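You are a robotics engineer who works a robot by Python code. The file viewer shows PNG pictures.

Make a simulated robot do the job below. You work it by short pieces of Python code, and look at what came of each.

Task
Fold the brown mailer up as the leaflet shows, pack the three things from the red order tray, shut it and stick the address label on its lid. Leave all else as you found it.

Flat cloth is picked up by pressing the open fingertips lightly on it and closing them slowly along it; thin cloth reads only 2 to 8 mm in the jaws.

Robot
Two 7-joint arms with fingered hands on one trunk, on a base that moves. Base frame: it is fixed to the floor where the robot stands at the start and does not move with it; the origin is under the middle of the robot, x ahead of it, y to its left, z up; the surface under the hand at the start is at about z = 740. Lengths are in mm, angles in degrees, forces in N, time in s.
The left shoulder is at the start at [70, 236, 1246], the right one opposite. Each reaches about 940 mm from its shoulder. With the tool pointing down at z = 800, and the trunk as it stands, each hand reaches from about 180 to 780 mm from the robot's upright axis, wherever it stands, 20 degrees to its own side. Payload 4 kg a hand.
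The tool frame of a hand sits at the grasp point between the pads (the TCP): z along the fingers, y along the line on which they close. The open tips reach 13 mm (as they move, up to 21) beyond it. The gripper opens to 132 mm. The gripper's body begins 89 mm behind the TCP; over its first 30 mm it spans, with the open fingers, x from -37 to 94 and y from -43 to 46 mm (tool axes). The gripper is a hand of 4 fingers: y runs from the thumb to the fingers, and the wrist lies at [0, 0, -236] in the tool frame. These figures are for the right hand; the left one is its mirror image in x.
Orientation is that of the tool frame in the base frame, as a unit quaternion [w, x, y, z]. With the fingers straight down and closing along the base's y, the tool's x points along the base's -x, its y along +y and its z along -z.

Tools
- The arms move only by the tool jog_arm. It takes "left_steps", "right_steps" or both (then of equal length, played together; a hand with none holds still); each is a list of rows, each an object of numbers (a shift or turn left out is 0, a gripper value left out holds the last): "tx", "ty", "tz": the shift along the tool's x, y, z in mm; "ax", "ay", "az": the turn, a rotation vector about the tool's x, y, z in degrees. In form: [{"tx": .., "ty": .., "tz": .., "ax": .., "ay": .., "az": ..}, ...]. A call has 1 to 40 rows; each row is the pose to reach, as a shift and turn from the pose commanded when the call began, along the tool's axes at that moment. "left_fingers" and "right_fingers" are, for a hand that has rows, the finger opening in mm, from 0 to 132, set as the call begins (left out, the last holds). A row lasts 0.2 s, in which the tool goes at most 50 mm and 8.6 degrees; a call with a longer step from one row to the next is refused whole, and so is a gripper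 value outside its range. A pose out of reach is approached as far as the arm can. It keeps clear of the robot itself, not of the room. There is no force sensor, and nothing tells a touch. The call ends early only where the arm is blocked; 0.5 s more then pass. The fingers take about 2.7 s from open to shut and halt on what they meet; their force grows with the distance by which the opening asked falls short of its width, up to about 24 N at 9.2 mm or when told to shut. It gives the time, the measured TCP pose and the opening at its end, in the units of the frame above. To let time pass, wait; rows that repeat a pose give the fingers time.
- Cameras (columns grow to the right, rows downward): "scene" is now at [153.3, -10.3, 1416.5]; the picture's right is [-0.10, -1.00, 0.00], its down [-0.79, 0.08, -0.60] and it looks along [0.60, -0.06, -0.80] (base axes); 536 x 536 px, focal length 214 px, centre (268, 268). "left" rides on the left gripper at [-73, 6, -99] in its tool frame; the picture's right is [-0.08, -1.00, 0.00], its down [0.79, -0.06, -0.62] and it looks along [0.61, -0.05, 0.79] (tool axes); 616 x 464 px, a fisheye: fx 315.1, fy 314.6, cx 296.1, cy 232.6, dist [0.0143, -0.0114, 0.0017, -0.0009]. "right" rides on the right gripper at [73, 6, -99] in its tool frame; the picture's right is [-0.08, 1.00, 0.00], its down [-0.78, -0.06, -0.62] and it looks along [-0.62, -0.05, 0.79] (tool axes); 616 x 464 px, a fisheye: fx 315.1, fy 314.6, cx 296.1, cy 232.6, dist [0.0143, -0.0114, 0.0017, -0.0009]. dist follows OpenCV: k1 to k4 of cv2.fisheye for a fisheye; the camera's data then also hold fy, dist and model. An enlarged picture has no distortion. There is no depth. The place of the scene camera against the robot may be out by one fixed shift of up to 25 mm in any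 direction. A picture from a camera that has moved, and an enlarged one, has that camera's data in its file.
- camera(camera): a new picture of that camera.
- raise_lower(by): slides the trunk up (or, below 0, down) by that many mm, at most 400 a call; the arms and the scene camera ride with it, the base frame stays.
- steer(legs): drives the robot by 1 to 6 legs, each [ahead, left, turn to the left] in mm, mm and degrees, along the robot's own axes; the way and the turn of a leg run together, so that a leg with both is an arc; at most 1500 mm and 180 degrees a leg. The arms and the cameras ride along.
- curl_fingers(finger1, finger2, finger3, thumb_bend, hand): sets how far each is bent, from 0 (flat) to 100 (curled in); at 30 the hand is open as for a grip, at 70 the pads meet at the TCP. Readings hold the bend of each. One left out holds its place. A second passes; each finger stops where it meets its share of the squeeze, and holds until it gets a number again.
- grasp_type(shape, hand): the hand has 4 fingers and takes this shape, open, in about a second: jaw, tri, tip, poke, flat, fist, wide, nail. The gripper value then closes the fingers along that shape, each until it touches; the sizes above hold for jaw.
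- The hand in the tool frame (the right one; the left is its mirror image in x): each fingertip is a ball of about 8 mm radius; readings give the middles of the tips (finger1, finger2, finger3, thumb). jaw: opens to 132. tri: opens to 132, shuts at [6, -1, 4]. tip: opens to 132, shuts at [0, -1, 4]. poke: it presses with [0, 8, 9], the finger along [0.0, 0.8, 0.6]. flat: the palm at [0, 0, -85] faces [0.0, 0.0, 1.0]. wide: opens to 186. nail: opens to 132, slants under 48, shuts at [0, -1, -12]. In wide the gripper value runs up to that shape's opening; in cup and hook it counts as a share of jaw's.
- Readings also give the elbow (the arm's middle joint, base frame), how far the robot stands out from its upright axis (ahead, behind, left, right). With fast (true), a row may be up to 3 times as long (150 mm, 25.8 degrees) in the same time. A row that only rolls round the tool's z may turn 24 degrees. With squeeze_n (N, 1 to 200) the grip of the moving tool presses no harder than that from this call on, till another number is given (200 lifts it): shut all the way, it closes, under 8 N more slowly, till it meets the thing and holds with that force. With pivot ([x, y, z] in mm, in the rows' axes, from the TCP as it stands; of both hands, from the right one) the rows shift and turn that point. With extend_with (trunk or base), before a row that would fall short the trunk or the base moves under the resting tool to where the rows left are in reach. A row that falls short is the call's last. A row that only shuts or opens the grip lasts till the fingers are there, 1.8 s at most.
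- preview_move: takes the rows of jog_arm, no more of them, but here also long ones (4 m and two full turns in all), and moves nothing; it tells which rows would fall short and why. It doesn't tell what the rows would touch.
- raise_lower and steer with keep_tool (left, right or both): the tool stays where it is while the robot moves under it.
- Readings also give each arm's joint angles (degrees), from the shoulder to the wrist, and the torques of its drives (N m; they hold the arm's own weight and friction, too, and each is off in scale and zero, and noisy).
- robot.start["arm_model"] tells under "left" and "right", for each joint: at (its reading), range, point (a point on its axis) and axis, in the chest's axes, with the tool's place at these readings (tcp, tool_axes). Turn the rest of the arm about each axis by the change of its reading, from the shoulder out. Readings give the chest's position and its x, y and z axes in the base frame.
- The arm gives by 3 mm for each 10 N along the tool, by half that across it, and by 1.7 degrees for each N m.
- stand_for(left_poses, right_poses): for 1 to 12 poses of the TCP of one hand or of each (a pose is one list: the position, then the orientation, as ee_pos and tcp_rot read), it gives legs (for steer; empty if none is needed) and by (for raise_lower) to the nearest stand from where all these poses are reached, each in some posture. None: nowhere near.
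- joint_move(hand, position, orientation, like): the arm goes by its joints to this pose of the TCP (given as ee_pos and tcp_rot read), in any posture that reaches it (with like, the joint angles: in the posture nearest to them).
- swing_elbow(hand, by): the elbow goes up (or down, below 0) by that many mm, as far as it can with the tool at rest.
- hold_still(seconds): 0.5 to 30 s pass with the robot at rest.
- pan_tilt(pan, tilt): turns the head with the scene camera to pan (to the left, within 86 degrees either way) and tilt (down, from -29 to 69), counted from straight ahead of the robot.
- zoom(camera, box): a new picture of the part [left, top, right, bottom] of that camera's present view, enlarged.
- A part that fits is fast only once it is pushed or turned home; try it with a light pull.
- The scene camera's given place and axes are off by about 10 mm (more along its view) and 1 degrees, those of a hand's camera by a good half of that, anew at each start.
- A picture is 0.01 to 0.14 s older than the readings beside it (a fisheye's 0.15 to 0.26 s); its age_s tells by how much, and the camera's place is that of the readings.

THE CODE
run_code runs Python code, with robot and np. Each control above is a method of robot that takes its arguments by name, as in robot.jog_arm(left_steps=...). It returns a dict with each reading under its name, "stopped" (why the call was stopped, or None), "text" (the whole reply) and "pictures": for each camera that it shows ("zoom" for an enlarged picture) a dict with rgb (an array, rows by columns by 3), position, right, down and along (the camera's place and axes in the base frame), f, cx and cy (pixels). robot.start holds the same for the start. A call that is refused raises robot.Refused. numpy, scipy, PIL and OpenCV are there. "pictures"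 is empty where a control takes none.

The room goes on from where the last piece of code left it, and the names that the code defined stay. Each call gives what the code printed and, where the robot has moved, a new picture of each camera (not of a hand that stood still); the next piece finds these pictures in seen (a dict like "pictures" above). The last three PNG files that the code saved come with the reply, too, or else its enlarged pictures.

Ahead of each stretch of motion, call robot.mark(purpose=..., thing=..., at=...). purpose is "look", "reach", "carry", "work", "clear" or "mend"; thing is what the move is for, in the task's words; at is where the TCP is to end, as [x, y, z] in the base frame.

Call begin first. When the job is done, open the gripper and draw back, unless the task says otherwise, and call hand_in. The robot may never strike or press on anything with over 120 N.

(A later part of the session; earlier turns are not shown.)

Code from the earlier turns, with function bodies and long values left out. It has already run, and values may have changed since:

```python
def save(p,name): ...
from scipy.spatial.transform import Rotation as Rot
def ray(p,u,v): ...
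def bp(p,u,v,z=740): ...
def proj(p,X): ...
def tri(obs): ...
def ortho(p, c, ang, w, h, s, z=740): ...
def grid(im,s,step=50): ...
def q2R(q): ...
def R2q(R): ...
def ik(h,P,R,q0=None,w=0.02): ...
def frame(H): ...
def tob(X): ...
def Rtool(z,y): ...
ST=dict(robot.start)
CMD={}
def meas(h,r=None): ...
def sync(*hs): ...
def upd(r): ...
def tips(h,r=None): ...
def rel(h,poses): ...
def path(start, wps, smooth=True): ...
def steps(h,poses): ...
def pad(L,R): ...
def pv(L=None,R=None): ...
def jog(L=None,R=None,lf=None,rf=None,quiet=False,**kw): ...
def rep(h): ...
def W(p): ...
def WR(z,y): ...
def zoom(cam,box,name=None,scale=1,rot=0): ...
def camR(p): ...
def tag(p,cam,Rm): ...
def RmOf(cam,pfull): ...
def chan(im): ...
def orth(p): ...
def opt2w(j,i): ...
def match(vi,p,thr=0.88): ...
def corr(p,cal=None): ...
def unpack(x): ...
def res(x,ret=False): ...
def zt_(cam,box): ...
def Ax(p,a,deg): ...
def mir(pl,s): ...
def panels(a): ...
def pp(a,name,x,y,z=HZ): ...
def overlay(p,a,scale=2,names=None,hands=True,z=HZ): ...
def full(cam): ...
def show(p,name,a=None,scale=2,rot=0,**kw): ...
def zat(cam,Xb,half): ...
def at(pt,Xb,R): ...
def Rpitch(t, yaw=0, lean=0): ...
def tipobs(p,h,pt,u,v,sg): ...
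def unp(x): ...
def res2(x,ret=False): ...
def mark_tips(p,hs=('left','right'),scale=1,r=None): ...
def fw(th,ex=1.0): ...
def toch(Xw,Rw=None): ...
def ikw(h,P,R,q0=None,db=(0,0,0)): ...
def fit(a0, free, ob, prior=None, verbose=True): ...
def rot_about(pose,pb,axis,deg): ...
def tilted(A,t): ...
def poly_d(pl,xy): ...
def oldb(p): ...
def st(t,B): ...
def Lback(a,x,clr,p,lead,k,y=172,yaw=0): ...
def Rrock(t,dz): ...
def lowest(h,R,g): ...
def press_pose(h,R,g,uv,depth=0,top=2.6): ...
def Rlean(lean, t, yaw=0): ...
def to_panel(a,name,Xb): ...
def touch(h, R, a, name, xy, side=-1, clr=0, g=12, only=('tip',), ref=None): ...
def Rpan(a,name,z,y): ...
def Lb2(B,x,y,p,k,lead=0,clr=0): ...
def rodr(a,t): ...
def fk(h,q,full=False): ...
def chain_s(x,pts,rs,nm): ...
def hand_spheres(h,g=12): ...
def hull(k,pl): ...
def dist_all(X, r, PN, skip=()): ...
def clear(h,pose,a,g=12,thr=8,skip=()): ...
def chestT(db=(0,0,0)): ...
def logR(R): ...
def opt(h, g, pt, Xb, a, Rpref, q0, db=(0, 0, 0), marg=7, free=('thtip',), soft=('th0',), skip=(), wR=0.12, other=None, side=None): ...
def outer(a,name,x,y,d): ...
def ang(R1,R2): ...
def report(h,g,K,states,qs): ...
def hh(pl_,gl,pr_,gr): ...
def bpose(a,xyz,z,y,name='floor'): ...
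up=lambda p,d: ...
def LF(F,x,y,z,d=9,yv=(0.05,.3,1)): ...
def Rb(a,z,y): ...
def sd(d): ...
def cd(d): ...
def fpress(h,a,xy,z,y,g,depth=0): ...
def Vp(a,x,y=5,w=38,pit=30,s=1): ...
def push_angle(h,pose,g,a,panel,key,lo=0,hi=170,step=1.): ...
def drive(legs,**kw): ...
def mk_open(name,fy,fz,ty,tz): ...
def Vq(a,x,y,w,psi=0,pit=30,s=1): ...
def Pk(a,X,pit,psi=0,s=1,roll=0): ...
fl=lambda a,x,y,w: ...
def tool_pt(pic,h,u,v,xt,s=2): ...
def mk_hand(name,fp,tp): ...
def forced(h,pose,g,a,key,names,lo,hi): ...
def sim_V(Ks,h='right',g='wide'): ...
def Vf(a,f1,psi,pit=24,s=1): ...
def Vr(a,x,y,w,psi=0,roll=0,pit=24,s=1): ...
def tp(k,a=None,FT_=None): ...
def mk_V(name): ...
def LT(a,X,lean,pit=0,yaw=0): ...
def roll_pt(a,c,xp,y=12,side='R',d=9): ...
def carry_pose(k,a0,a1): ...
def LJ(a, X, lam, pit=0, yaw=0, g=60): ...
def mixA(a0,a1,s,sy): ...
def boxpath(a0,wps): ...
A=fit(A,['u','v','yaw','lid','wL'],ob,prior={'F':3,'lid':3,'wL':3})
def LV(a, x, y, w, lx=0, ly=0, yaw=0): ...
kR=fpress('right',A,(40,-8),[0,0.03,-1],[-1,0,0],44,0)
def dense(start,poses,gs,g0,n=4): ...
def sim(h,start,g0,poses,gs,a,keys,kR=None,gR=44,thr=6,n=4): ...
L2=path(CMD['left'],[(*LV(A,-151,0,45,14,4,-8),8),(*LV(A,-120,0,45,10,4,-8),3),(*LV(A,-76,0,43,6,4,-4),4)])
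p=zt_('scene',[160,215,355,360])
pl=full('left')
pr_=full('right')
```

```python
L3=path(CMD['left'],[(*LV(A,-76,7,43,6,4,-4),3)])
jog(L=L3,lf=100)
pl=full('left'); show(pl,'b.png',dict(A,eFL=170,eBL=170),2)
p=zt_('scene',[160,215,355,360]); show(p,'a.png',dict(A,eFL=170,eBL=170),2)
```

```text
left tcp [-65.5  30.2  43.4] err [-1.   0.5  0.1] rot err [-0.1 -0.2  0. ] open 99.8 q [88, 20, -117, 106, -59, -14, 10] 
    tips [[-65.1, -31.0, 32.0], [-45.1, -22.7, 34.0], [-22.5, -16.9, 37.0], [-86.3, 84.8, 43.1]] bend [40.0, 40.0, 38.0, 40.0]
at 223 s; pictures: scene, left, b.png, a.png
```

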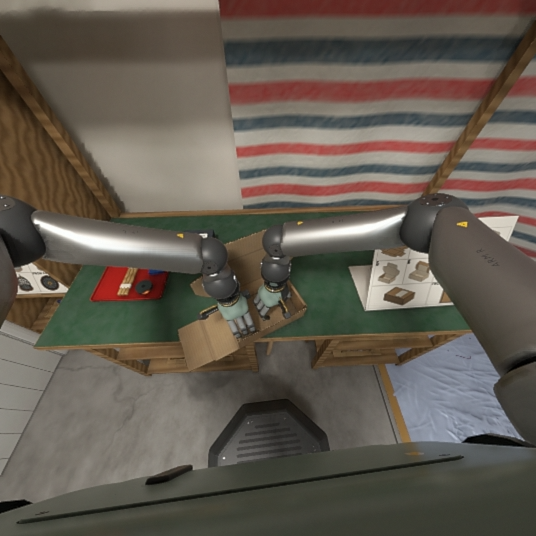

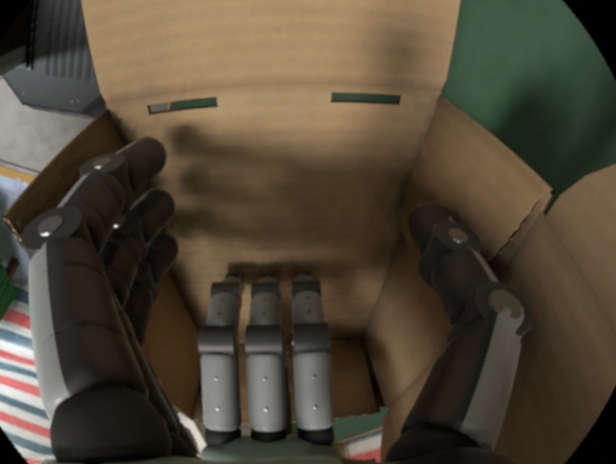

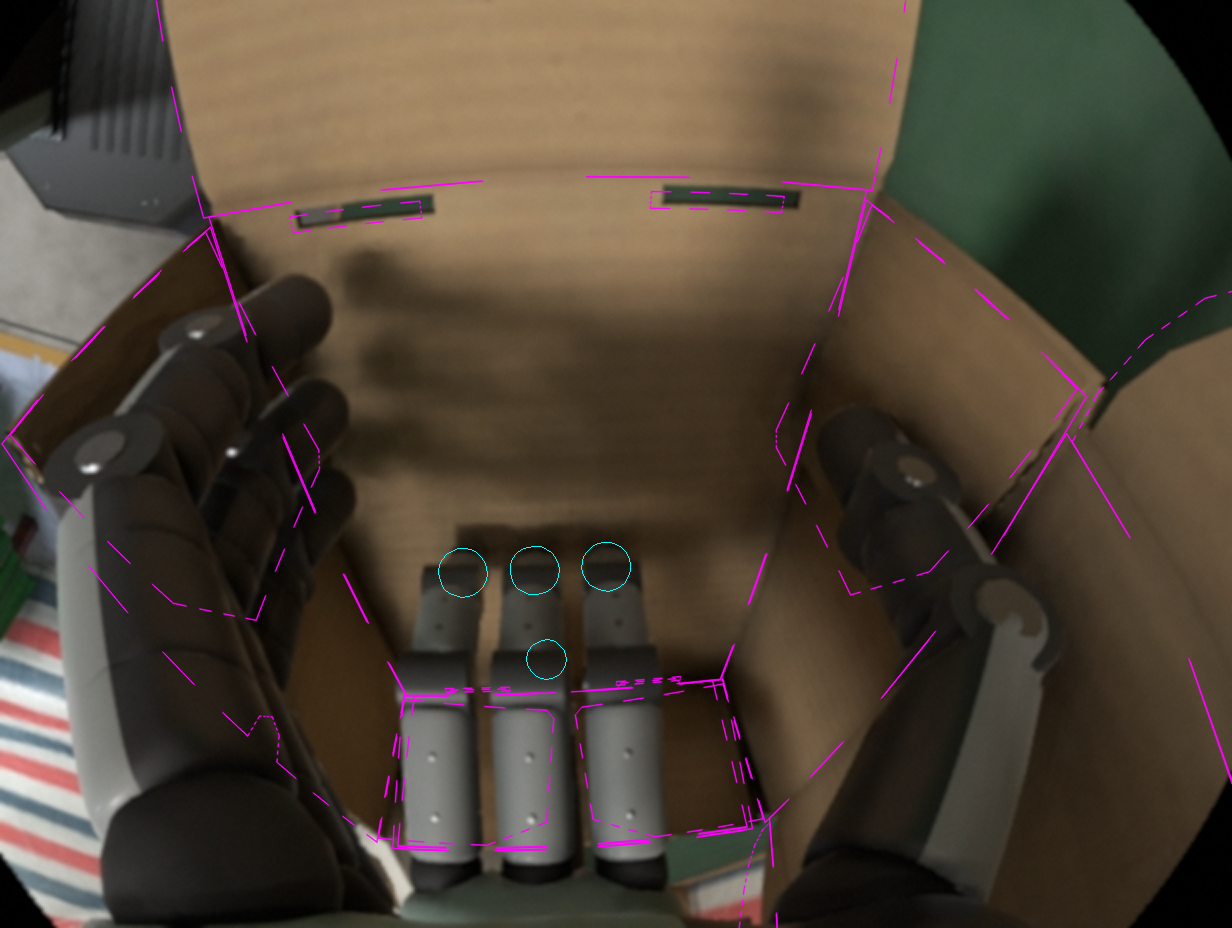

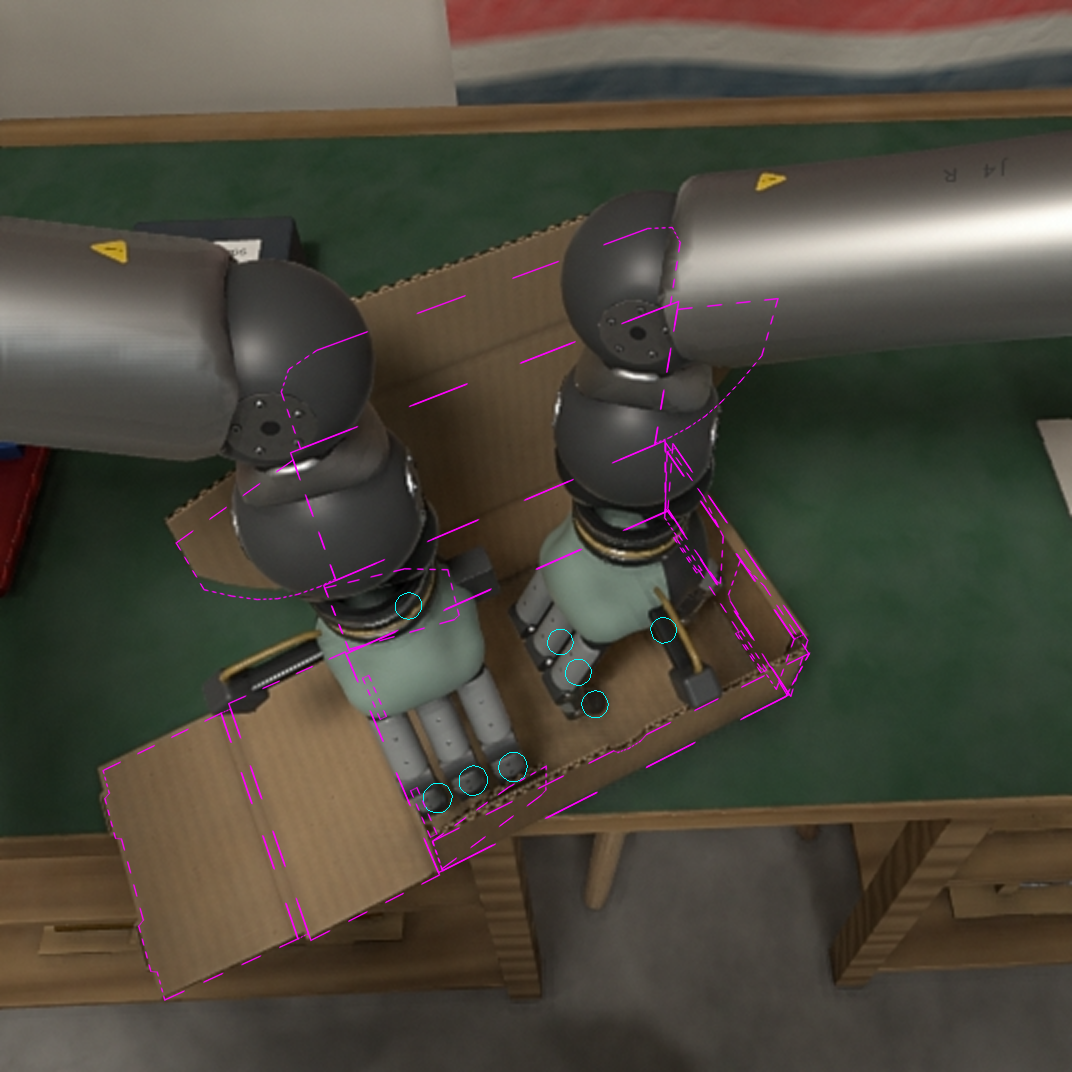

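```python
A=dict(A,eFL=85,eBL=85,F=86,B=84,lid=7)
def LJb(x,y,w,lam,pit=0,yaw=0,g=60,a=None): a=a or A; return LJ(a,fl(a,x,y,w),lam,pit,yaw,g)
X0=path(CMD['left'],[(*LV(A,-86,2,44,6,4,-3),2),(*LV(A,-158,0,48,14,4,0),4)])
X1=path(X0[-1],[(*LJb(-225,-35,75,30,0,-45,80),6),(*LJb(-296,-22,30,62,0,-5,80),6),(*LJb(-292,-20,-14,76,0,0,80),3),(*LJb(-252,-20,-15,78,0,0,80),2)])
print(steps('left',X0+X1))
q=ST['left_joint angles']
for i,k in enumerate(X0+X1):
    q,ep,er,el,wr=ikw('left',*k,q); g=80
    print(i,to_panel(A,'floor',tob(k[0])).round().astype(int).tolist(),clear('left',k,A,g,6),q.round().astype(int).tolist(),ep,el,wr)
# raise
def raise_pose(th,r,lam,g,y=-10,pit=0,d=11):
    return LJb(-117-r*cd(th)-d*sd(th),y,1.5+r*sd(th)-d*cd(th),lam,pit,0,g)
U=[raise_pose(th,r,lam,60,y) for th,r,lam,y in [(5,134,78,-19),(15,133,78,-17),(27,132,77,-14),(40,131,75,-11),(53,130,72,-8),(66,129,69,-6),(79,128,66,-5),(90,127,63,-5)]]
a=dict(A)
for k in U:
    e,l=forced('left',k,60,a,'SL',['SL','rL','IL'],a.get('SL',0),100); a['SL']=e
    q,ep,er,el,wr=ikw('left',*k,q)
    print(e,l,clear('left',k,a,60,8,skip=('IL',)),q.round().astype(int).tolist(),ep)
for e in (45,55,65,75,85,90):
    aa=dict(A,SL=e); X=pp(aa,'IL',-272,70.5,1.5); print(e,'corner in wL',to_panel(aa,'wL',X).round(1))
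```

```text
(np.float64(25.6), np.float64(9.0))
0 [-80, 5, 43] {'eFL': ('f11', -3)} [86, 21, -114, 106, -62, -16, 10] 0.0 [-342.  -45.  471.] [-82.   1. 278.]
1 [-86, 2, 44] {'eFL': ('f11', -9)} [86, 22, -114, 107, -62, -16, 11] 0.0 [-347.  -47.  471.] [-87.  -4. 279.]
2 [-96, 0, 45] {'eFL': ('f1tip', -7)} [84, 26, -112, 110, -61, -19, 10] 0.0 [-370.  -57.  462.] [-103.  -14.  278.]
3 [-112, -1, 46] {'eFL': ('f21', -10), 'eBL': ('th1', -11)} [82, 32, -110, 114, -61, -21, 7] 0.0 [-397.  -74.  452.] [-124.  -25.  278.]
4 [-133, -1, 47] {'eFL': ('f31', -10), 'eBL': ('thtip', 5)} [79, 38, -107, 117, -60, -24, 4] 0.0 [-429.  -98.  441.] [-151.  -37.  278.]
5 [-158, 0, 48] {} [75, 45, -103, 120, -59, -25, -1] 0.0 [-461. -130.  429.] [-181.  -50.  277.]
6 [-177, 0, 51] {} [75, 49, -102, 119, -59, -18, 3] 0.0 [-476. -143.  436.] [-205.  -41.  281.]
7 [-194, 0, 53] {} [75, 52, -102, 118, -59, -12, 7] 0.0 [-490. -158.  439.] [-230.  -32.  282.]
8 [-211, 0, 54] {} [75, 55, -101, 116, -59, -6, 10] 0.0 [-501. -173.  441.] [-256.  -25.  280.]
9 [-227, -1, 55] {} [74, 58, -100, 114, -59, 1, 13] 0.0 [-511. -188.  442.] [-282.  -20.  275.]
10 [-242, -2, 55] {} [73, 60, -99, 111, -59, 7, 16] 0.0 [-519. -201.  442.] [-309.  -16.  269.]
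11 [-256, -4, 55] {} [71, 63, -98, 109, -59, 12, 20] 0.0 [-525. -214.  440.] [-334.  -15.  260.]
12 [-270, -6, 52] {} [60, 69, -89, 109, -55, 15, 18] 0.0 [-541. -256.  429.] [-369.  -37.  246.]
13 [-285, -10, 44] {} [46, 73, -78, 108, -50, 18, 17] 0.0 [-550. -293.  421.] [-401.  -63.  224.]
14 [-299, -13, 33] {} [30, 76, -67, 106, -43, 23, 16] 0.0 [-554. -324.  415.] [-429.  -91.  197.]
15 [-311, -16, 19] {} [16, 77, -58, 103, -35, 28, 17] 0.0 [-554. -347.  409.] [-451. -119.  166.]
16 [-320, -19, 4] {} [8, 76, -56, 100, -25, 33, 20] 0.0 [-553. -360.  402.] [-466. -145.  134.]
17 [-323, -20, -10] {} [4, 75, -59, 96, -13, 38, 25] 0.0 [-549. -367.  390.] [-473. -169.  101.]
18 [-321, -20, -28] {} [2, 70, -59, 90, -10, 44, 24] 0.0 [-539. -368.  363.] [-477. -178.   65.]
19 [-316, -20, -49] {} [1, 64, -58, 82, -9, 50, 23] 0.0 [-522. -369.  331.] [-476. -184.   27.]
20 [-308, -20, -59] {} [0, 59, -56, 76, -8, 55, 22] 0.0 [-506. -371.  306.] [-472. -189.   -2.]
21 [-292, -20, -60] {} [0, 58, -55, 76, -10, 54, 20] 0.0 [-500. -369.  297.] [-458. -183.   -7.]
22 [-267, -20, -61] {'IL': ('f11', -1), 'table': ('f3tip', 4)} [1, 55, -54, 76, -12, 52, 19] 0.0 [-491. -366.  285.] [-436. -172.  -12.]
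9.0 ('IL', 'f11', [-278, -42, 15]) {'table': ('f3tip', 3)} [1, 60, -57, 83, -5, 50, 25] 0.0
17.0 ('IL', 'f31', [-267, 6, 36]) {} [2, 63, -59, 88, -2, 48, 29] 0.0
17.0 None {} [3, 67, -59, 95, -1, 43, 31] 0.0
17.0 None {} [4, 70, -58, 101, -1, 37, 34] 0.0
18.0 ('IL', 'thtip', [-229, -8, 25]) {} [5, 72, -57, 108, -4, 30, 35] 0.0
31.0 ('IL', 'thtip', [-208, -6, 43]) {} [7, 72, -54, 113, -9, 23, 37] 0.0
45.0 ('IL', 'thtip', [-185, -5, 55]) {'SL': ('thtip', 4), 'rL': ('thtip', 1)} [8, 70, -50, 116, -15, 15, 39] 0.0
59.0 ('SL', 'thtip', [-164, -5, 60]) {'SL': ('thtip', 0), 'rL': ('thtip', 0)} [8, 66, -46, 118, -22, 8, 40] 0.0
45 corner in wL [-227.3  186.2    3.3]
55 corner in wL [-206.6  203.6    4.9]
65 corner in wL [-183.3  217.1    6.8]
75 corner in wL [-158.   226.4    8.9]
85 corner in wL [-131.5  231.    11.3]
90 corner in wL [-118.   231.6   12.5]
at 223 s; pictures: none, as the robot has not moved
```

```python
X0=path(CMD['left'],[(*LV(A,-84,2,44,6,4,-3),2),(*LV(A,-158,0,48,14,4,0),4)])
Xall=path(CMD['left'],[(*LV(A,-84,2,44,6,4,-3),2),(*LV(A,-158,0,48,14,4,0),4),(*LJb(-225,-38,75,30,0,-45,70),6),(*LJb(-296,-28,32,62,0,-5,70),7),(*LJb(-293,-27,-15,77,0,0,70),3)])
print(steps('left',Xall))
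bad=[(i,clear('left',k,A,70,5,skip=('eFL','eBL'))) for i,k in enumerate(Xall)]; bad=[b for b in bad if b[1]]; print(bad)
if not bad and steps('left',Xall)[1]<8.6:
    robot.mark(purpose='reach',thing='brown mailer (left side flap)',at=Xall[-1][0].round().tolist())
    jog(L=Xall,lf=66)
    pl=full('left'); show(pl,'b.png',A,2)
    p=zt_('scene',[160,215,355,360]); show(p,'a.png',A,2)
```

```text
(np.float64(22.6), np.float64(9.0))
[]
at 223 s; pictures: none, as the robot has not moved
```

```python
Xall=path(CMD['left'],[(*LV(A,-84,2,44,6,4,-3),2),(*LV(A,-158,0,48,14,4,0),4),(*LJb(-225,-38,75,30,0,-45,70),6),(*LJb(-296,-28,32,62,0,-5,70),7),(*LJb(-293,-27,-15,77,0,0,70),3)])
print([round(np.degrees(Rot.from_matrix(a[1].T@b[1]).magnitude()),1) for a,b in zip([CMD['left']]+Xall,Xall)])
Xall=path(CMD['left'],[(*LV(A,-84,2,44,6,4,-3),2),(*LV(A,-158,0,48,14,4,0),4),(*LJb(-225,-38,75,30,0,-45,70),7),(*LJb(-296,-28,32,62,0,-5,70),7),(*LJb(-293,-27,-15,77,0,0,70),3)])
print(steps('left',Xall))
bad=[(i,clear('left',k,A,70,5,skip=('eFL','eBL'))) for i,k in enumerate(Xall)]; bad=[b for b in bad if b[1]]; print(bad)
if not bad and steps('left',Xall)[1]<8.6:
    robot.mark(purpose='reach',thing='brown mailer (left side flap)',at=Xall[-1][0].round().tolist())
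    jog(L=Xall,lf=66)
    pl=full('left'); show(pl,'b.png',A,2)
    p=zt_('scene',[160,215,355,360]); show(p,'a.png',A,2)
```

```text
[np.float64(0.5), np.float64(0.5), np.float64(2.2), np.float64(2.2), np.float64(2.2), np.float64(2.2), np.float64(9.0), np.float64(9.0), np.float64(9.0), np.float64(9.0), np.float64(9.0), np.float64(9.0), np.float64(7.3), np.float64(7.3), np.float64(7.3), np.float64(7.3), np.float64(7.3), np.float64(7.3), np.float64(7.3), np.float64(5.3), np.float64(5.3), np.float64(5.3)]
(np.float64(22.6), np.float64(7.7))
[]
left tcp [-262.5  -95.8  -56.2] err [-2.3  2.9 -0.7] rot err [-0.1  0.  -0.1] open 65.3 q [28, 60, -110, 74, 44, 50, 56] 
    tips [[-239.3, -110.2, -17.4], [-249.9, -90.2, -17.6], [-259.3, -69.2, -16.8], [-267.9, -97.1, -98.7]] bend [50.0, 50.0, 50.0, 50.0]
at 228 s; pictures: scene, left, b.png, a.png
```

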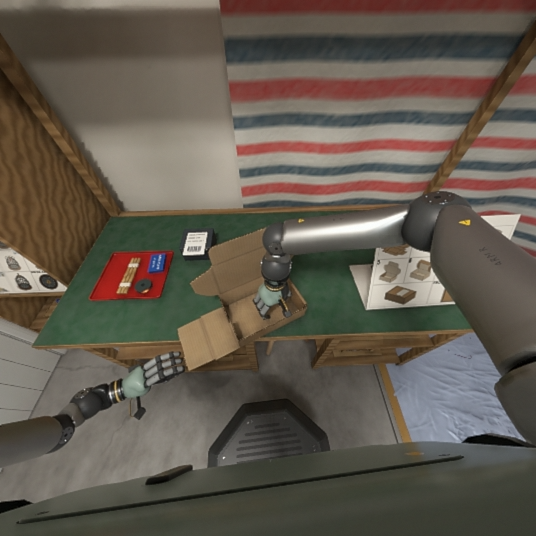

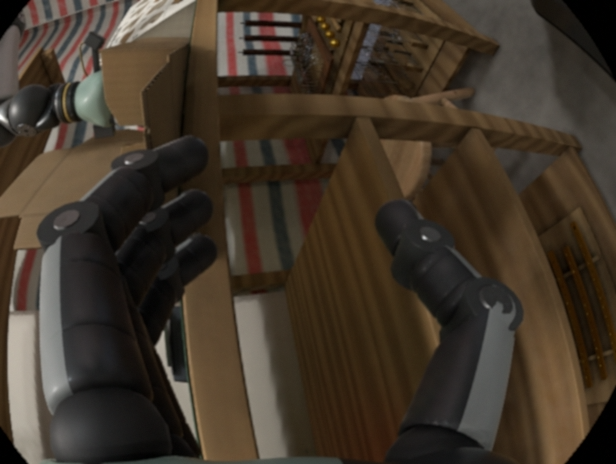

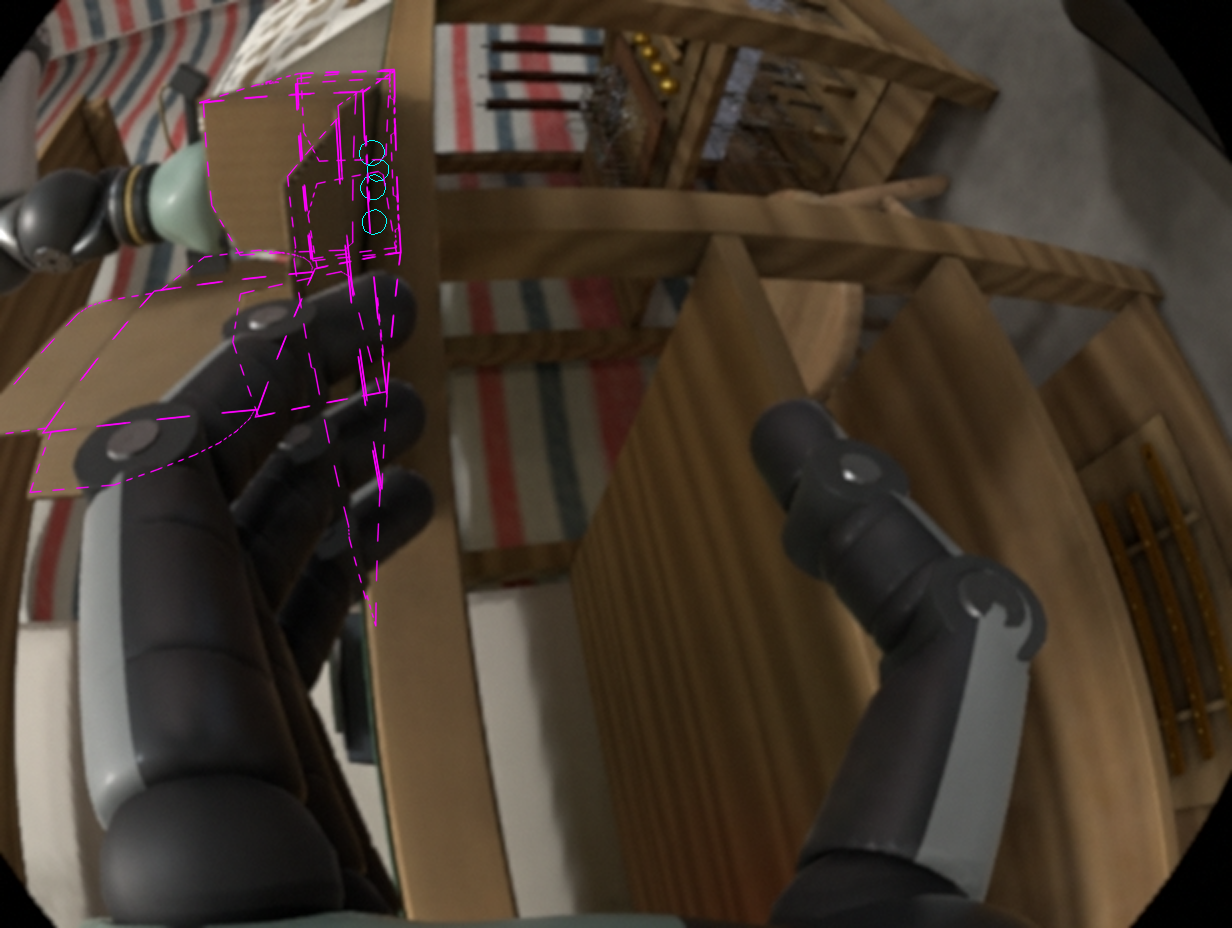

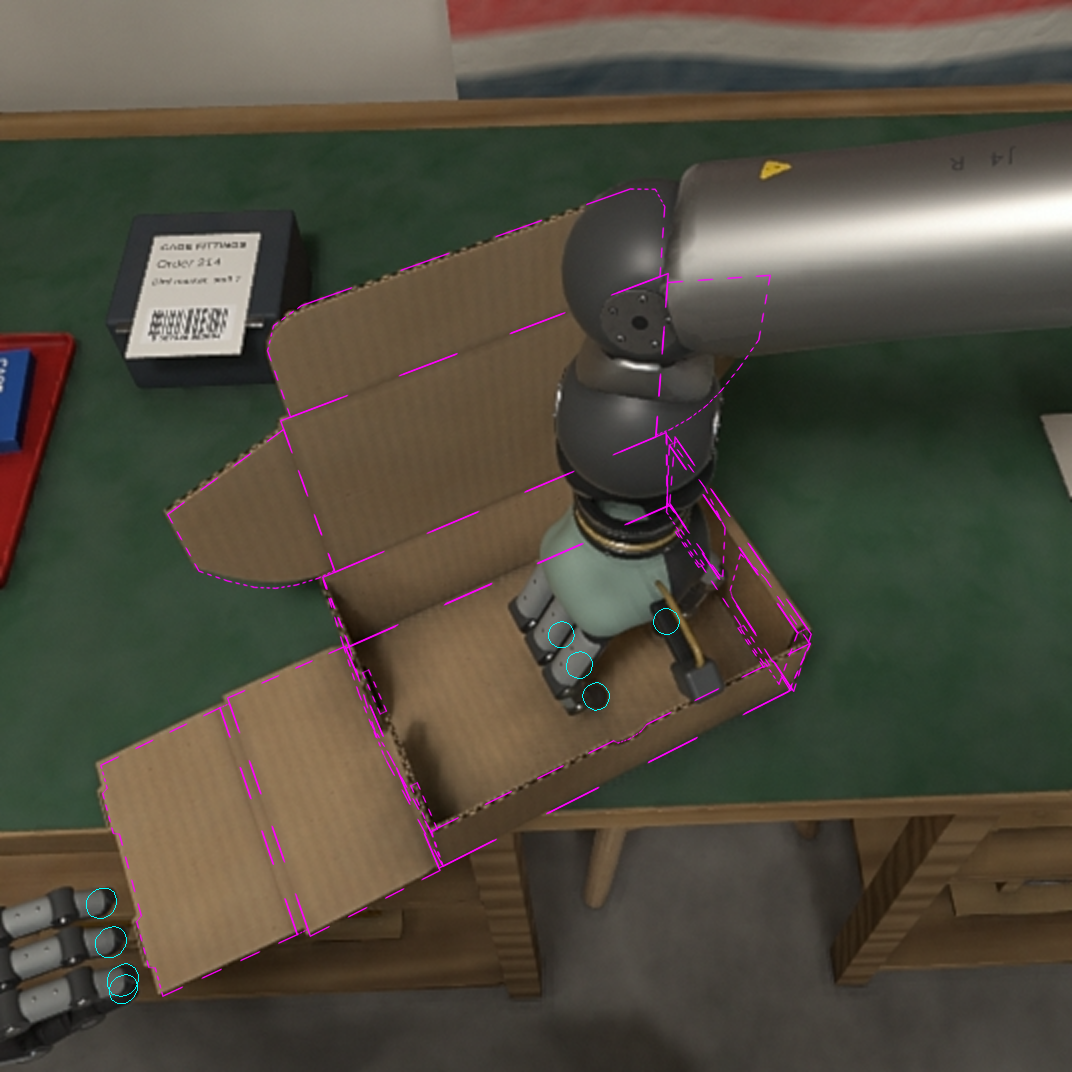

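```python
A=dict(A,eFL=88,eBL=88)
def simflap(start,poses,g0,gs,a,n=6,thr=6,kR=None,gR=44,curl0=0):
    a=dict(a); q=ST['left_joint angles']; D,G=dense(start,poses,gs,g0,n); c=curl0
    for i,(k,g) in enumerate(zip(D,G)):
        S,nm=hand_spheres('left',g); X=tob(k[0]+S[:,:3]@k[1].T); last=None
        while True:
            PN=panels(a); d=dist_all(X,S[:,3],{'IL':PN['IL']})['IL']; j=d.argmin()
            if d[j]>=-0.3 or c>=180: break
            last=(nm[j],to_panel(a,'IL',X[j]).round().astype(int).tolist())
            if a.get('SL',0)<90: a['SL']=a.get('SL',0)+1
            else: c+=1; a['rL']=min(c/2+3,90,c); a['IL']=c-a['rL']
        if i%n==n-1:
            q,ep,er,_,_=ikw('left',*k,q)
            print(i//n,g,'S',a.get('SL',0),'curl',c,last,clear('left',k,a,g,thr,skip=('IL',)),hh(k,g,kR,gR) if kR else '',q.round().astype(int).tolist(),ep)
    return a,c
U=path(CMD['left'],[(*LJb(-256,-29,-14,78,0,0,66),2)])+[raise_pose(th,r,lam,66,y) for th,r,lam,y in [(4,135,78,-27),(13,133,78,-23),(23,132,77,-19),(33,131,76,-15),(43,130,74,-12),(53,130,72,-9),(63,129,69,-7),(72,128,66,-5),(80,127,63,-5),(87,127,60,-5)]]
print(steps('left',U))
a,c=simflap(CMD['left'],U,66,[66]*len(U),A,kR=kR)
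def curl_pose(c,rho,lam,g,y=-3,pit=0,a=None):
    a=dict(a or A,SL=90); X,aa=roll_pt(a,c,199+rho,y,'L',8); return LJ(a,X,lam,pit,0,g)
Cc=[curl_pose(c,rho,lam,66,-3,pit) for c,rho,lam,pit in [(12,46,55,1),(27,46,49,2),(42,47,43,3),(57,47,37,3),(72,48,31,3),(87,48,25,3),(100,49,18,3),(112,50,11,3),(122,52,4,3),(130,54,-3,3)]]
print(steps('left',[U[-1]]+Cc)[0],[round(np.degrees(Rot.from_matrix(a[1].T@b[1]).magnitude()),1) for a,b in zip([U[-1]]+Cc,Cc)])
a2,c2=simflap(U[-1],Cc,66,[66]*len(Cc),a,kR=kR,thr=30)
```

```text
(np.float64(23.5), np.float64(3.0))
0 66 S 0 curl 0 None {} ('f2tip', 'f11', 262) [6, 61, -70, 80, 7, 53, 31] 0.0
1 66 S 2 curl 0 None {} ('f2tip', 'f11', 243) [1, 58, -58, 81, -5, 51, 23] 0.0
2 66 S 7 curl 0 ('f21', [-272, -27, -7]) {} ('f2tip', 'f11', 237) [1, 60, -58, 84, -3, 49, 26] 0.0
3 66 S 15 curl 0 ('f21', [-271, -23, -7]) {} ('f2tip', 'f12', 230) [1, 63, -59, 88, -1, 47, 28] 0.0
4 66 S 24 curl 0 ('f31', [-270, 4, -8]) {} ('f1tip', 'f12', 221) [2, 66, -59, 94, 0, 44, 31] 0.0
5 66 S 33 curl 0 ('f1tip', [-248, -38, -7]) {} ('f3tip', 'f32', 211) [3, 69, -59, 99, -1, 40, 33] 0.0
6 66 S 43 curl 0 ('f1tip', [-247, -35, -7]) {} ('f3tip', 'f32', 198) [4, 71, -58, 104, -2, 35, 34] 0.0
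7 66 S 53 curl 0 ('f1tip', [-247, -32, -7]) {} ('f3tip', 'f32', 185) [6, 73, -57, 108, -4, 30, 36] 0.0
8 66 S 63 curl 0 ('f2tip', [-246, -7, -7]) {} ('f3tip', 'f32', 169) [7, 73, -54, 113, -8, 23, 37] 0.0
9 66 S 72 curl 0 ('f3tip', [-245, 18, -7]) {} ('f3tip', 'f32', 152) [8, 72, -52, 116, -13, 17, 39] 0.0
10 66 S 80 curl 0 ('f1tip', [-244, -28, -7]) {} ('f3tip', 'f32', 136) [8, 70, -48, 118, -19, 11, 40] 0.0
11 66 S 87 curl 0 ('f2tip', [-244, -5, -7]) {} ('f3tip', 'f32', 122) [9, 68, -45, 120, -25, 6, 42] 0.0
212.3 [np.float64(5.1), np.float64(6.1), np.float64(6.1), np.float64(6.0), np.float64(6.0), np.float64(6.0), np.float64(7.0), np.float64(7.0), np.float64(7.0), np.float64(7.0)]
0 66 S 90 curl 12 ('f1tip', [-245, -26, -7]) {} ('f1tip', 'palm', 103) [26, 68, -61, 123, -24, -1, 47] 0.0
1 66 S 90 curl 28 ('f1tip', [-244, -26, -8]) {} ('f1tip', 'palm', 91) [23, 63, -51, 124, -37, -10, 50] 0.0
2 66 S 90 curl 43 ('f1tip', [-245, -26, -7]) {'eFL': ('thtip', 26), 'eBL': ('thtip', 26), 'SL': ('thtip', 25), 'rL': ('thtip', 26), 'wL': ('sidebox', 27)} ('f1tip', 'palm', 78) [36, 61, -62, 125, -42, -17, 57] 0.0
3 66 S 90 curl 58 ('f1tip', [-245, -26, -7]) {'eFL': ('thtip', 21), 'eBL': ('thtip', 22), 'SL': ('thtip', 20), 'rL': ('thtip', 22), 'wL': ('sidebox', 19)} ('f1tip', 'f12', 66) [49, 58, -73, 125, -46, -21, 66] 0.0
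4 66 S 90 curl 73 ('f1tip', [-247, -26, -7]) {'eFL': ('thtip', 16), 'eBL': ('thtip', 18), 'SL': ('thtip', 15), 'rL': ('thtip', 19), 'wL': ('sidebox', 19)} ('f1tip', 'f12', 55) [60, 53, -83, 123, -51, -23, 75] 0.0
5 66 S 90 curl 89 ('f1tip', [-247, -26, -8]) {'eFL': ('thtip', 15), 'eBL': ('thtip', 16), 'SL': ('thtip', 14), 'rL': ('thtip', 21), 'wL': ('sidebox', 21)} ('f1tip', 'f12', 48) [70, 47, -93, 121, -55, -23, 84] 0.0
6 66 S 90 curl 101 ('f1tip', [-248, -26, -7]) {'eFL': ('thtip', 15), 'eBL': ('thtip', 17), 'SL': ('thtip', 15), 'rL': ('th0', 23), 'wL': ('sidebox', 23)} ('f1tip', 'f12', 43) [79, 39, -102, 119, -58, -21, 93] 0.0
7 66 S 90 curl 113 ('f1tip', [-249, -26, -7]) {'lid': ('sidebox', 30), 'eFL': ('thtip', 17), 'eBL': ('thtip', 19), 'SL': ('thtip', 17), 'rL': ('th0', 25), 'wL': ('sidebox', 24)} ('f1tip', 'f12', 41) [86, 31, -110, 115, -61, -17, 101] 0.0
8 66 S 90 curl 123 ('f1tip', [-252, -26, -7]) {'lid': ('sidebox', 27), 'eFL': ('thtip', 19), 'eBL': ('thtip', 21), 'SL': ('thtip', 18), 'rL': ('th0', 25), 'wL': ('sidebox', 26)} ('f11', 'f12', 38) [91, 23, -116, 111, -63, -12, 107] 0.0
9 66 S 90 curl 131 ('f1tip', [-254, -26, -7]) {'lid': ('sidebox', 27), 'eFL': ('thtip', 20), 'eBL': ('thtip', 22), 'SL': ('thtip', 20), 'rL': ('th0', 25), 'wL': ('sidebox', 28)} ('wrist', 'wrist', 28) [95, 15, -121, 107, -64, -5, 111] 0.0
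at 228 s; pictures: none, as the robot has not moved
```

```python
U=path(CMD['left'],[(*LJb(-256,-29,-14,78,0,0,60),2)])+[raise_pose(th,r,lam,56,y) for th,r,lam,y in [(4,135,79,-27),(13,133,79,-23),(23,132,78,-19),(33,131,77,-15),(43,130,75,-12),(53,130,73,-9),(63,129,70,-7),(72,128,67,-5),(80,127,64,-4),(87,126,61,-4),(92,125,58,-4)]]
print(steps('left',U))
robot.mark(purpose='work',thing='brown mailer (left side wall)',at=U[-1][0].round().tolist())
jog(L=U,lf=56)
pl=full('left'); show(pl,'b.png',dict(A,SL=88,rL=4,IL=4),2)
p=zt_('scene',[160,215,355,360]); show(p,'a.png',dict(A,SL=88,rL=4,IL=4),2)
```

```text
(np.float64(23.5), np.float64(3.0))
left tcp [-125.7   -8.6  100.2] err [-1.5  1.6  1. ] rot err [0.2 0.1 0.1] open 55.6 q [66, 71, -113, 122, -3, 4, 52] 
    tips [[-94.8, -20.0, 128.6], [-105.2, 0.8, 127.4], [-114.3, 22.2, 128.2], [-140.7, -15.5, 66.1]] bend [53.0, 53.0, 53.0, 53.0]
at 232 s; pictures: scene, left, b.png, a.png
```

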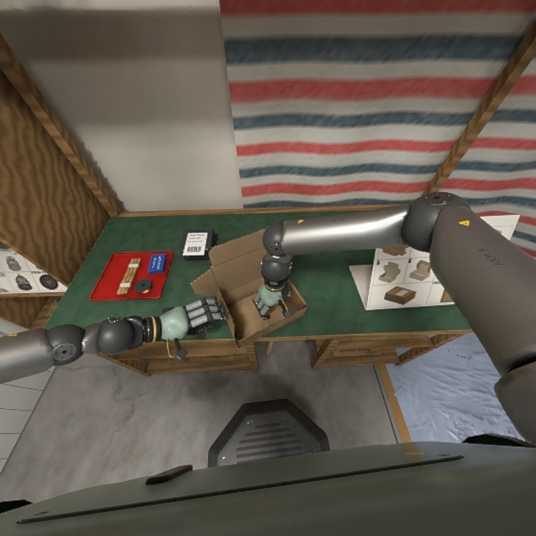

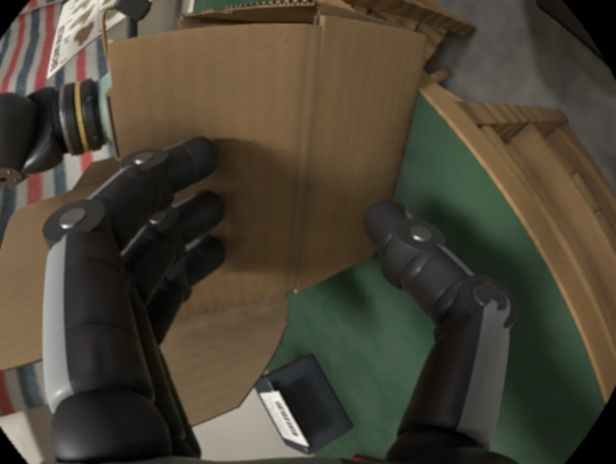

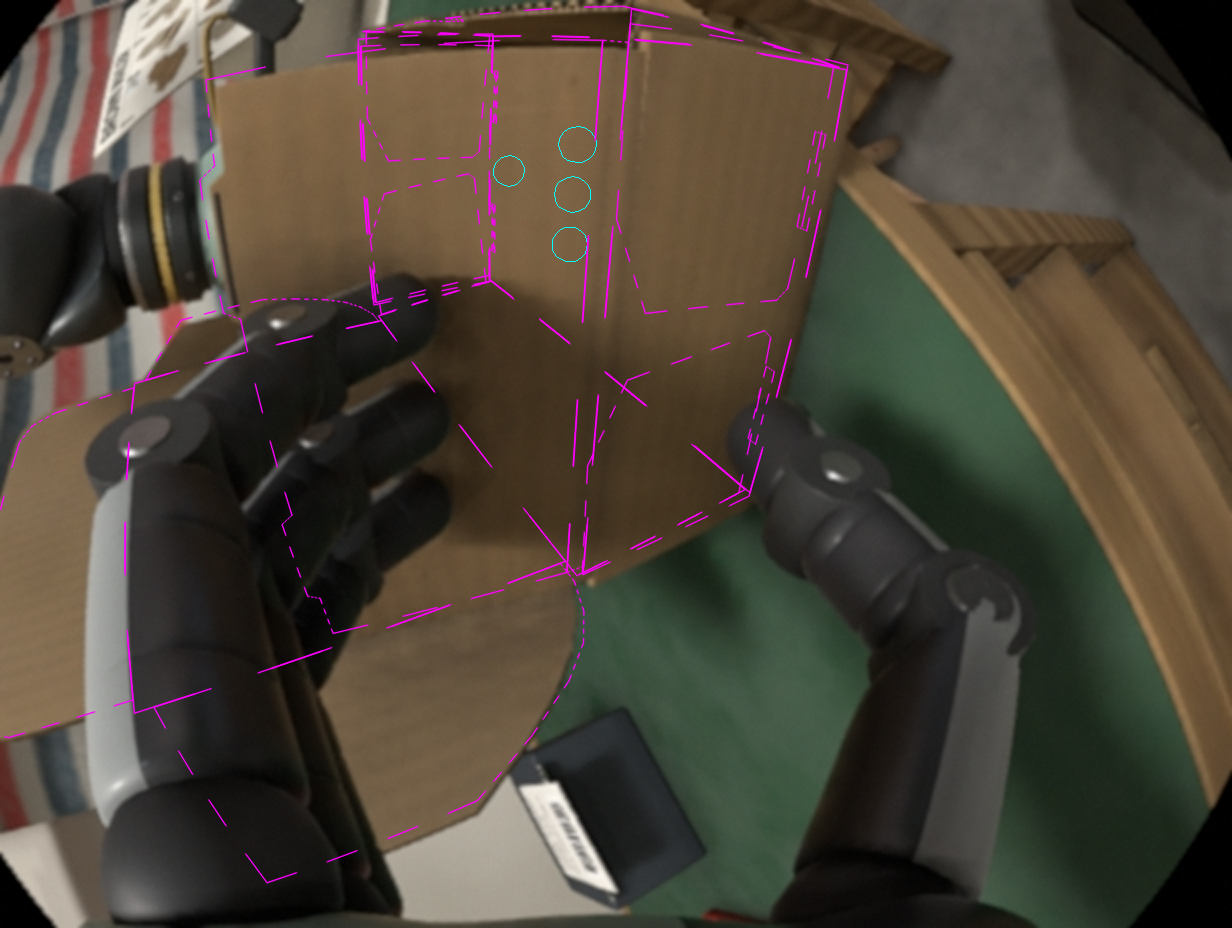

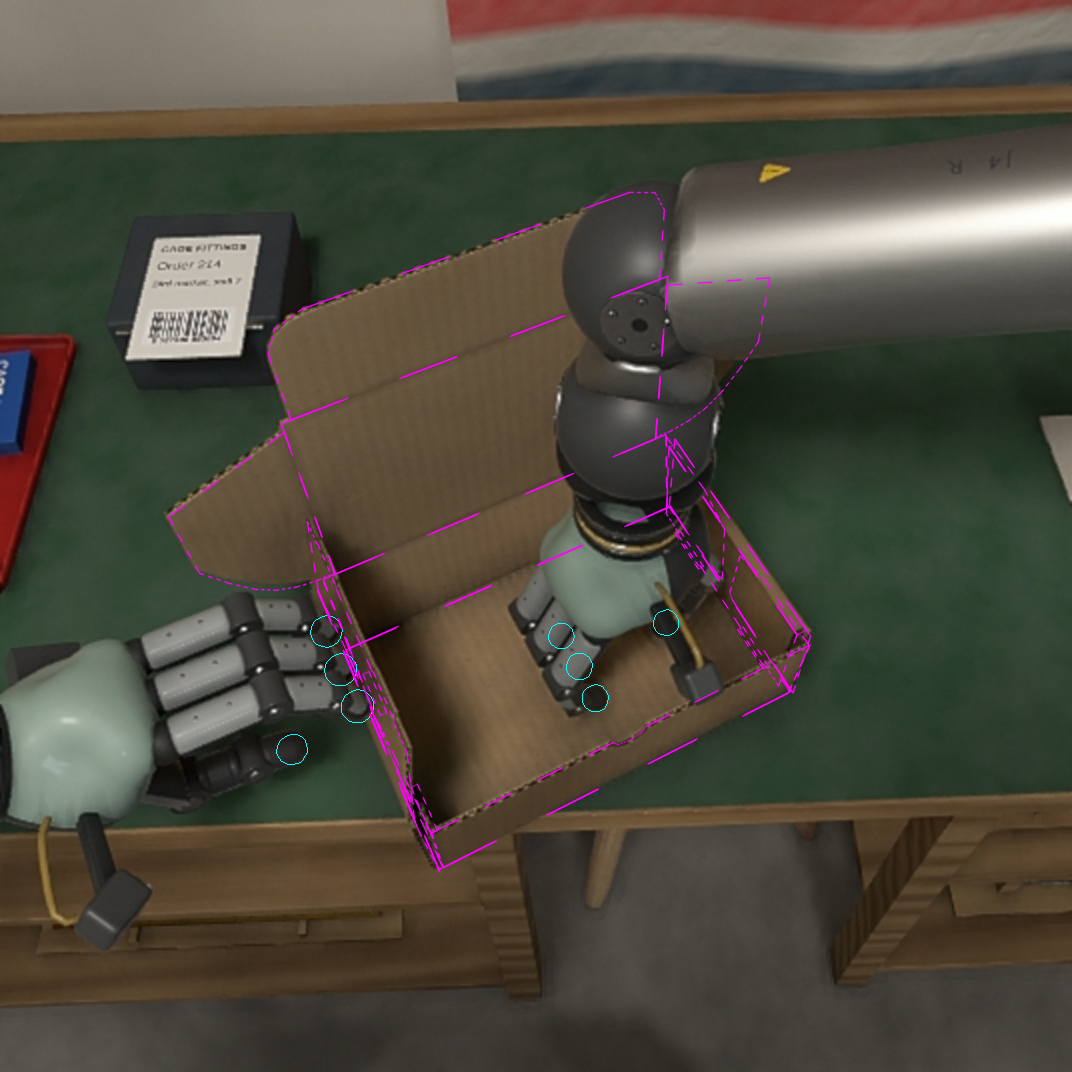

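```python
print(ST['left_fingertips'])
def pinch_geom(c,rho,ht,xt=-126.5):
    X,aa=roll_pt(dict(A,SL=90),c,199+rho,0,'L',8); b=to_panel(A,'floor',X); d=np.array([b[0]-xt,b[2]-ht])
    return b[[0,2]].round(1),round(np.hypot(*d)-18,1),round(np.degrees(np.arctan2(d[1],d[0])),1)
for c,rho,ht in [(70,44,50),(85,45,48),(100,47,46),(112,49,44),(125,51,42),(135,53,42),(145,54,41),(155,55,40),(160,55,40),(170,52,39),(180,50,38)]:
    print(c,rho,ht,pinch_geom(c,rho,ht))
Cc=[curl_pose(c,rho,lam,52,-3,pit) for c,rho,lam,pit in [(20,44,55,0),(35,44,51,1),(50,44,47,1),(65,44,43,2),(80,45,38,2),(93,46,32,2),(105,48,26,2)]]
print(steps('left',Cc))
a2,c2=simflap(CMD['left'],Cc,56,[52]*len(Cc),dict(A,SL=90,rL=5,IL=0),kR=kR,thr=15,curl0=5)
```

```text
[[-23.3, 36.5, 4.6], [-0.1, 35.0, 4.7], [23.2, 36.1, 5.0], [-0.1, -37.7, 4.1]]
70 44 50 (array([-75.2, 106.2]), np.float64(58.1), np.float64(47.6))
85 45 48 (array([-68.7,  95.1]), np.float64(56.5), np.float64(39.2))
100 47 46 (array([-64.3,  82.3]), np.float64(54.0), np.float64(30.3))
112 49 44 (array([-62.9,  71. ]), np.float64(51.1), np.float64(23.0))
125 51 42 (array([-64.3,  58.5]), np.float64(46.3), np.float64(14.9))
135 53 42 (array([-67.1,  48.7]), np.float64(41.7), np.float64(6.5))
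145 54 41 (array([-72.4,  40.2]), np.float64(36.1), np.float64(-0.8))
155 55 40 (array([-79.2,  32.7]), np.float64(29.8), np.float64(-8.8))
160 55 40 (array([-83.3,  29.8]), np.float64(26.4), np.float64(-13.3))
170 52 39 (array([-92.6,  28.1]), np.float64(17.6), np.float64(-17.8))
180 50 38 (array([-101.5,   27.5]), np.float64(9.1), np.float64(-22.8))
(np.float64(14.4), np.float64(6.0))
0 52 S 90 curl 20 ('f1tip', [-243, -26, -7]) {} ('f1tip', 'palm', 97) [28, 67, -62, 122, -25, -2, 49] 0.0
1 52 S 90 curl 35 ('f1tip', [-243, -26, -7]) {'SL': ('thtip', 15)} ('f1tip', 'palm', 85) [22, 62, -51, 123, -36, -9, 50] 0.0
2 52 S 90 curl 51 ('f1tip', [-243, -26, -8]) {'eFL': ('thtip', 9), 'eBL': ('thtip', 12), 'SL': ('thtip', 7), 'rL': ('thtip', 10)} ('f3tip', 'f32', 73) [30, 60, -57, 123, -39, -13, 54] 0.0
3 52 S 90 curl 66 ('f1tip', [-243, -26, -7]) {'eFL': ('thtip', 4), 'eBL': ('thtip', 7), 'SL': ('thtip', 2), 'rL': ('thtip', 10)} ('f1tip', 'f12', 62) [37, 58, -63, 123, -41, -18, 57] 0.0
4 52 S 90 curl 81 ('f1tip', [-244, -26, -7]) {'eFL': ('thtip', 1), 'eBL': ('thtip', 4), 'SL': ('thtip', -2), 'rL': ('thtip', 12)} ('f1tip', 'f12', 53) [45, 55, -72, 122, -45, -21, 64] 0.0
5 52 S 90 curl 94 ('f1tip', [-245, -26, -7]) {'eFL': ('thtip', 0), 'eBL': ('thtip', 4), 'SL': ('thtip', -2)} ('f1tip', 'f12', 48) [56, 51, -81, 120, -50, -23, 72] 0.0
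6 52 S 90 curl 106 ('f1tip', [-247, -26, -7]) {'eFL': ('thtip', 0), 'eBL': ('thtip', 4), 'SL': ('thtip', -1)} ('f1tip', 'f12', 43) [65, 46, -90, 119, -54, -24, 80] 0.0
at 232 s; pictures: none, as the robot has not moved
```

```python
robot.mark(purpose='work',thing='brown mailer (left inner panel)',at=Cc[-1][0].round().tolist())
jog(L=Cc,lf=52)
Am=dict(A,SL=90,rL=55,IL=50)
pl=full('left'); show(pl,'b.png',Am,2)
p=zt_('scene',[180,230,335,360]); show(p,'a.png',Am,2)
pr_=full('right'); show(pr_,'c.png',Am,2)
print([to_panel(A,'floor',t).round(1).tolist() for t in tob(tips('left'))])
```

```text
left tcp [-80.1  14.   69.7] err [-1.5  1.5  2.2] rot err [ 0.1 -0.2 -0.2] open 52.5 q [80, 45, -110, 120, -42, -21, 84] 
    tips [[-40.4, 7.0, 79.5], [-49.3, 27.5, 80.4], [-60.1, 48.7, 81.5], [-108.1, 2.3, 50.5]] bend [54.0, 54.0, 54.0, 54.0]
[[-63.7, -23.7, 79.2], [-63.1, -1.3, 80.1], [-64.0, 22.5, 81.2], [-127.0, 0.6, 50.2]]
at 234 s; pictures: scene, left, b.png, a.png, c.png
```

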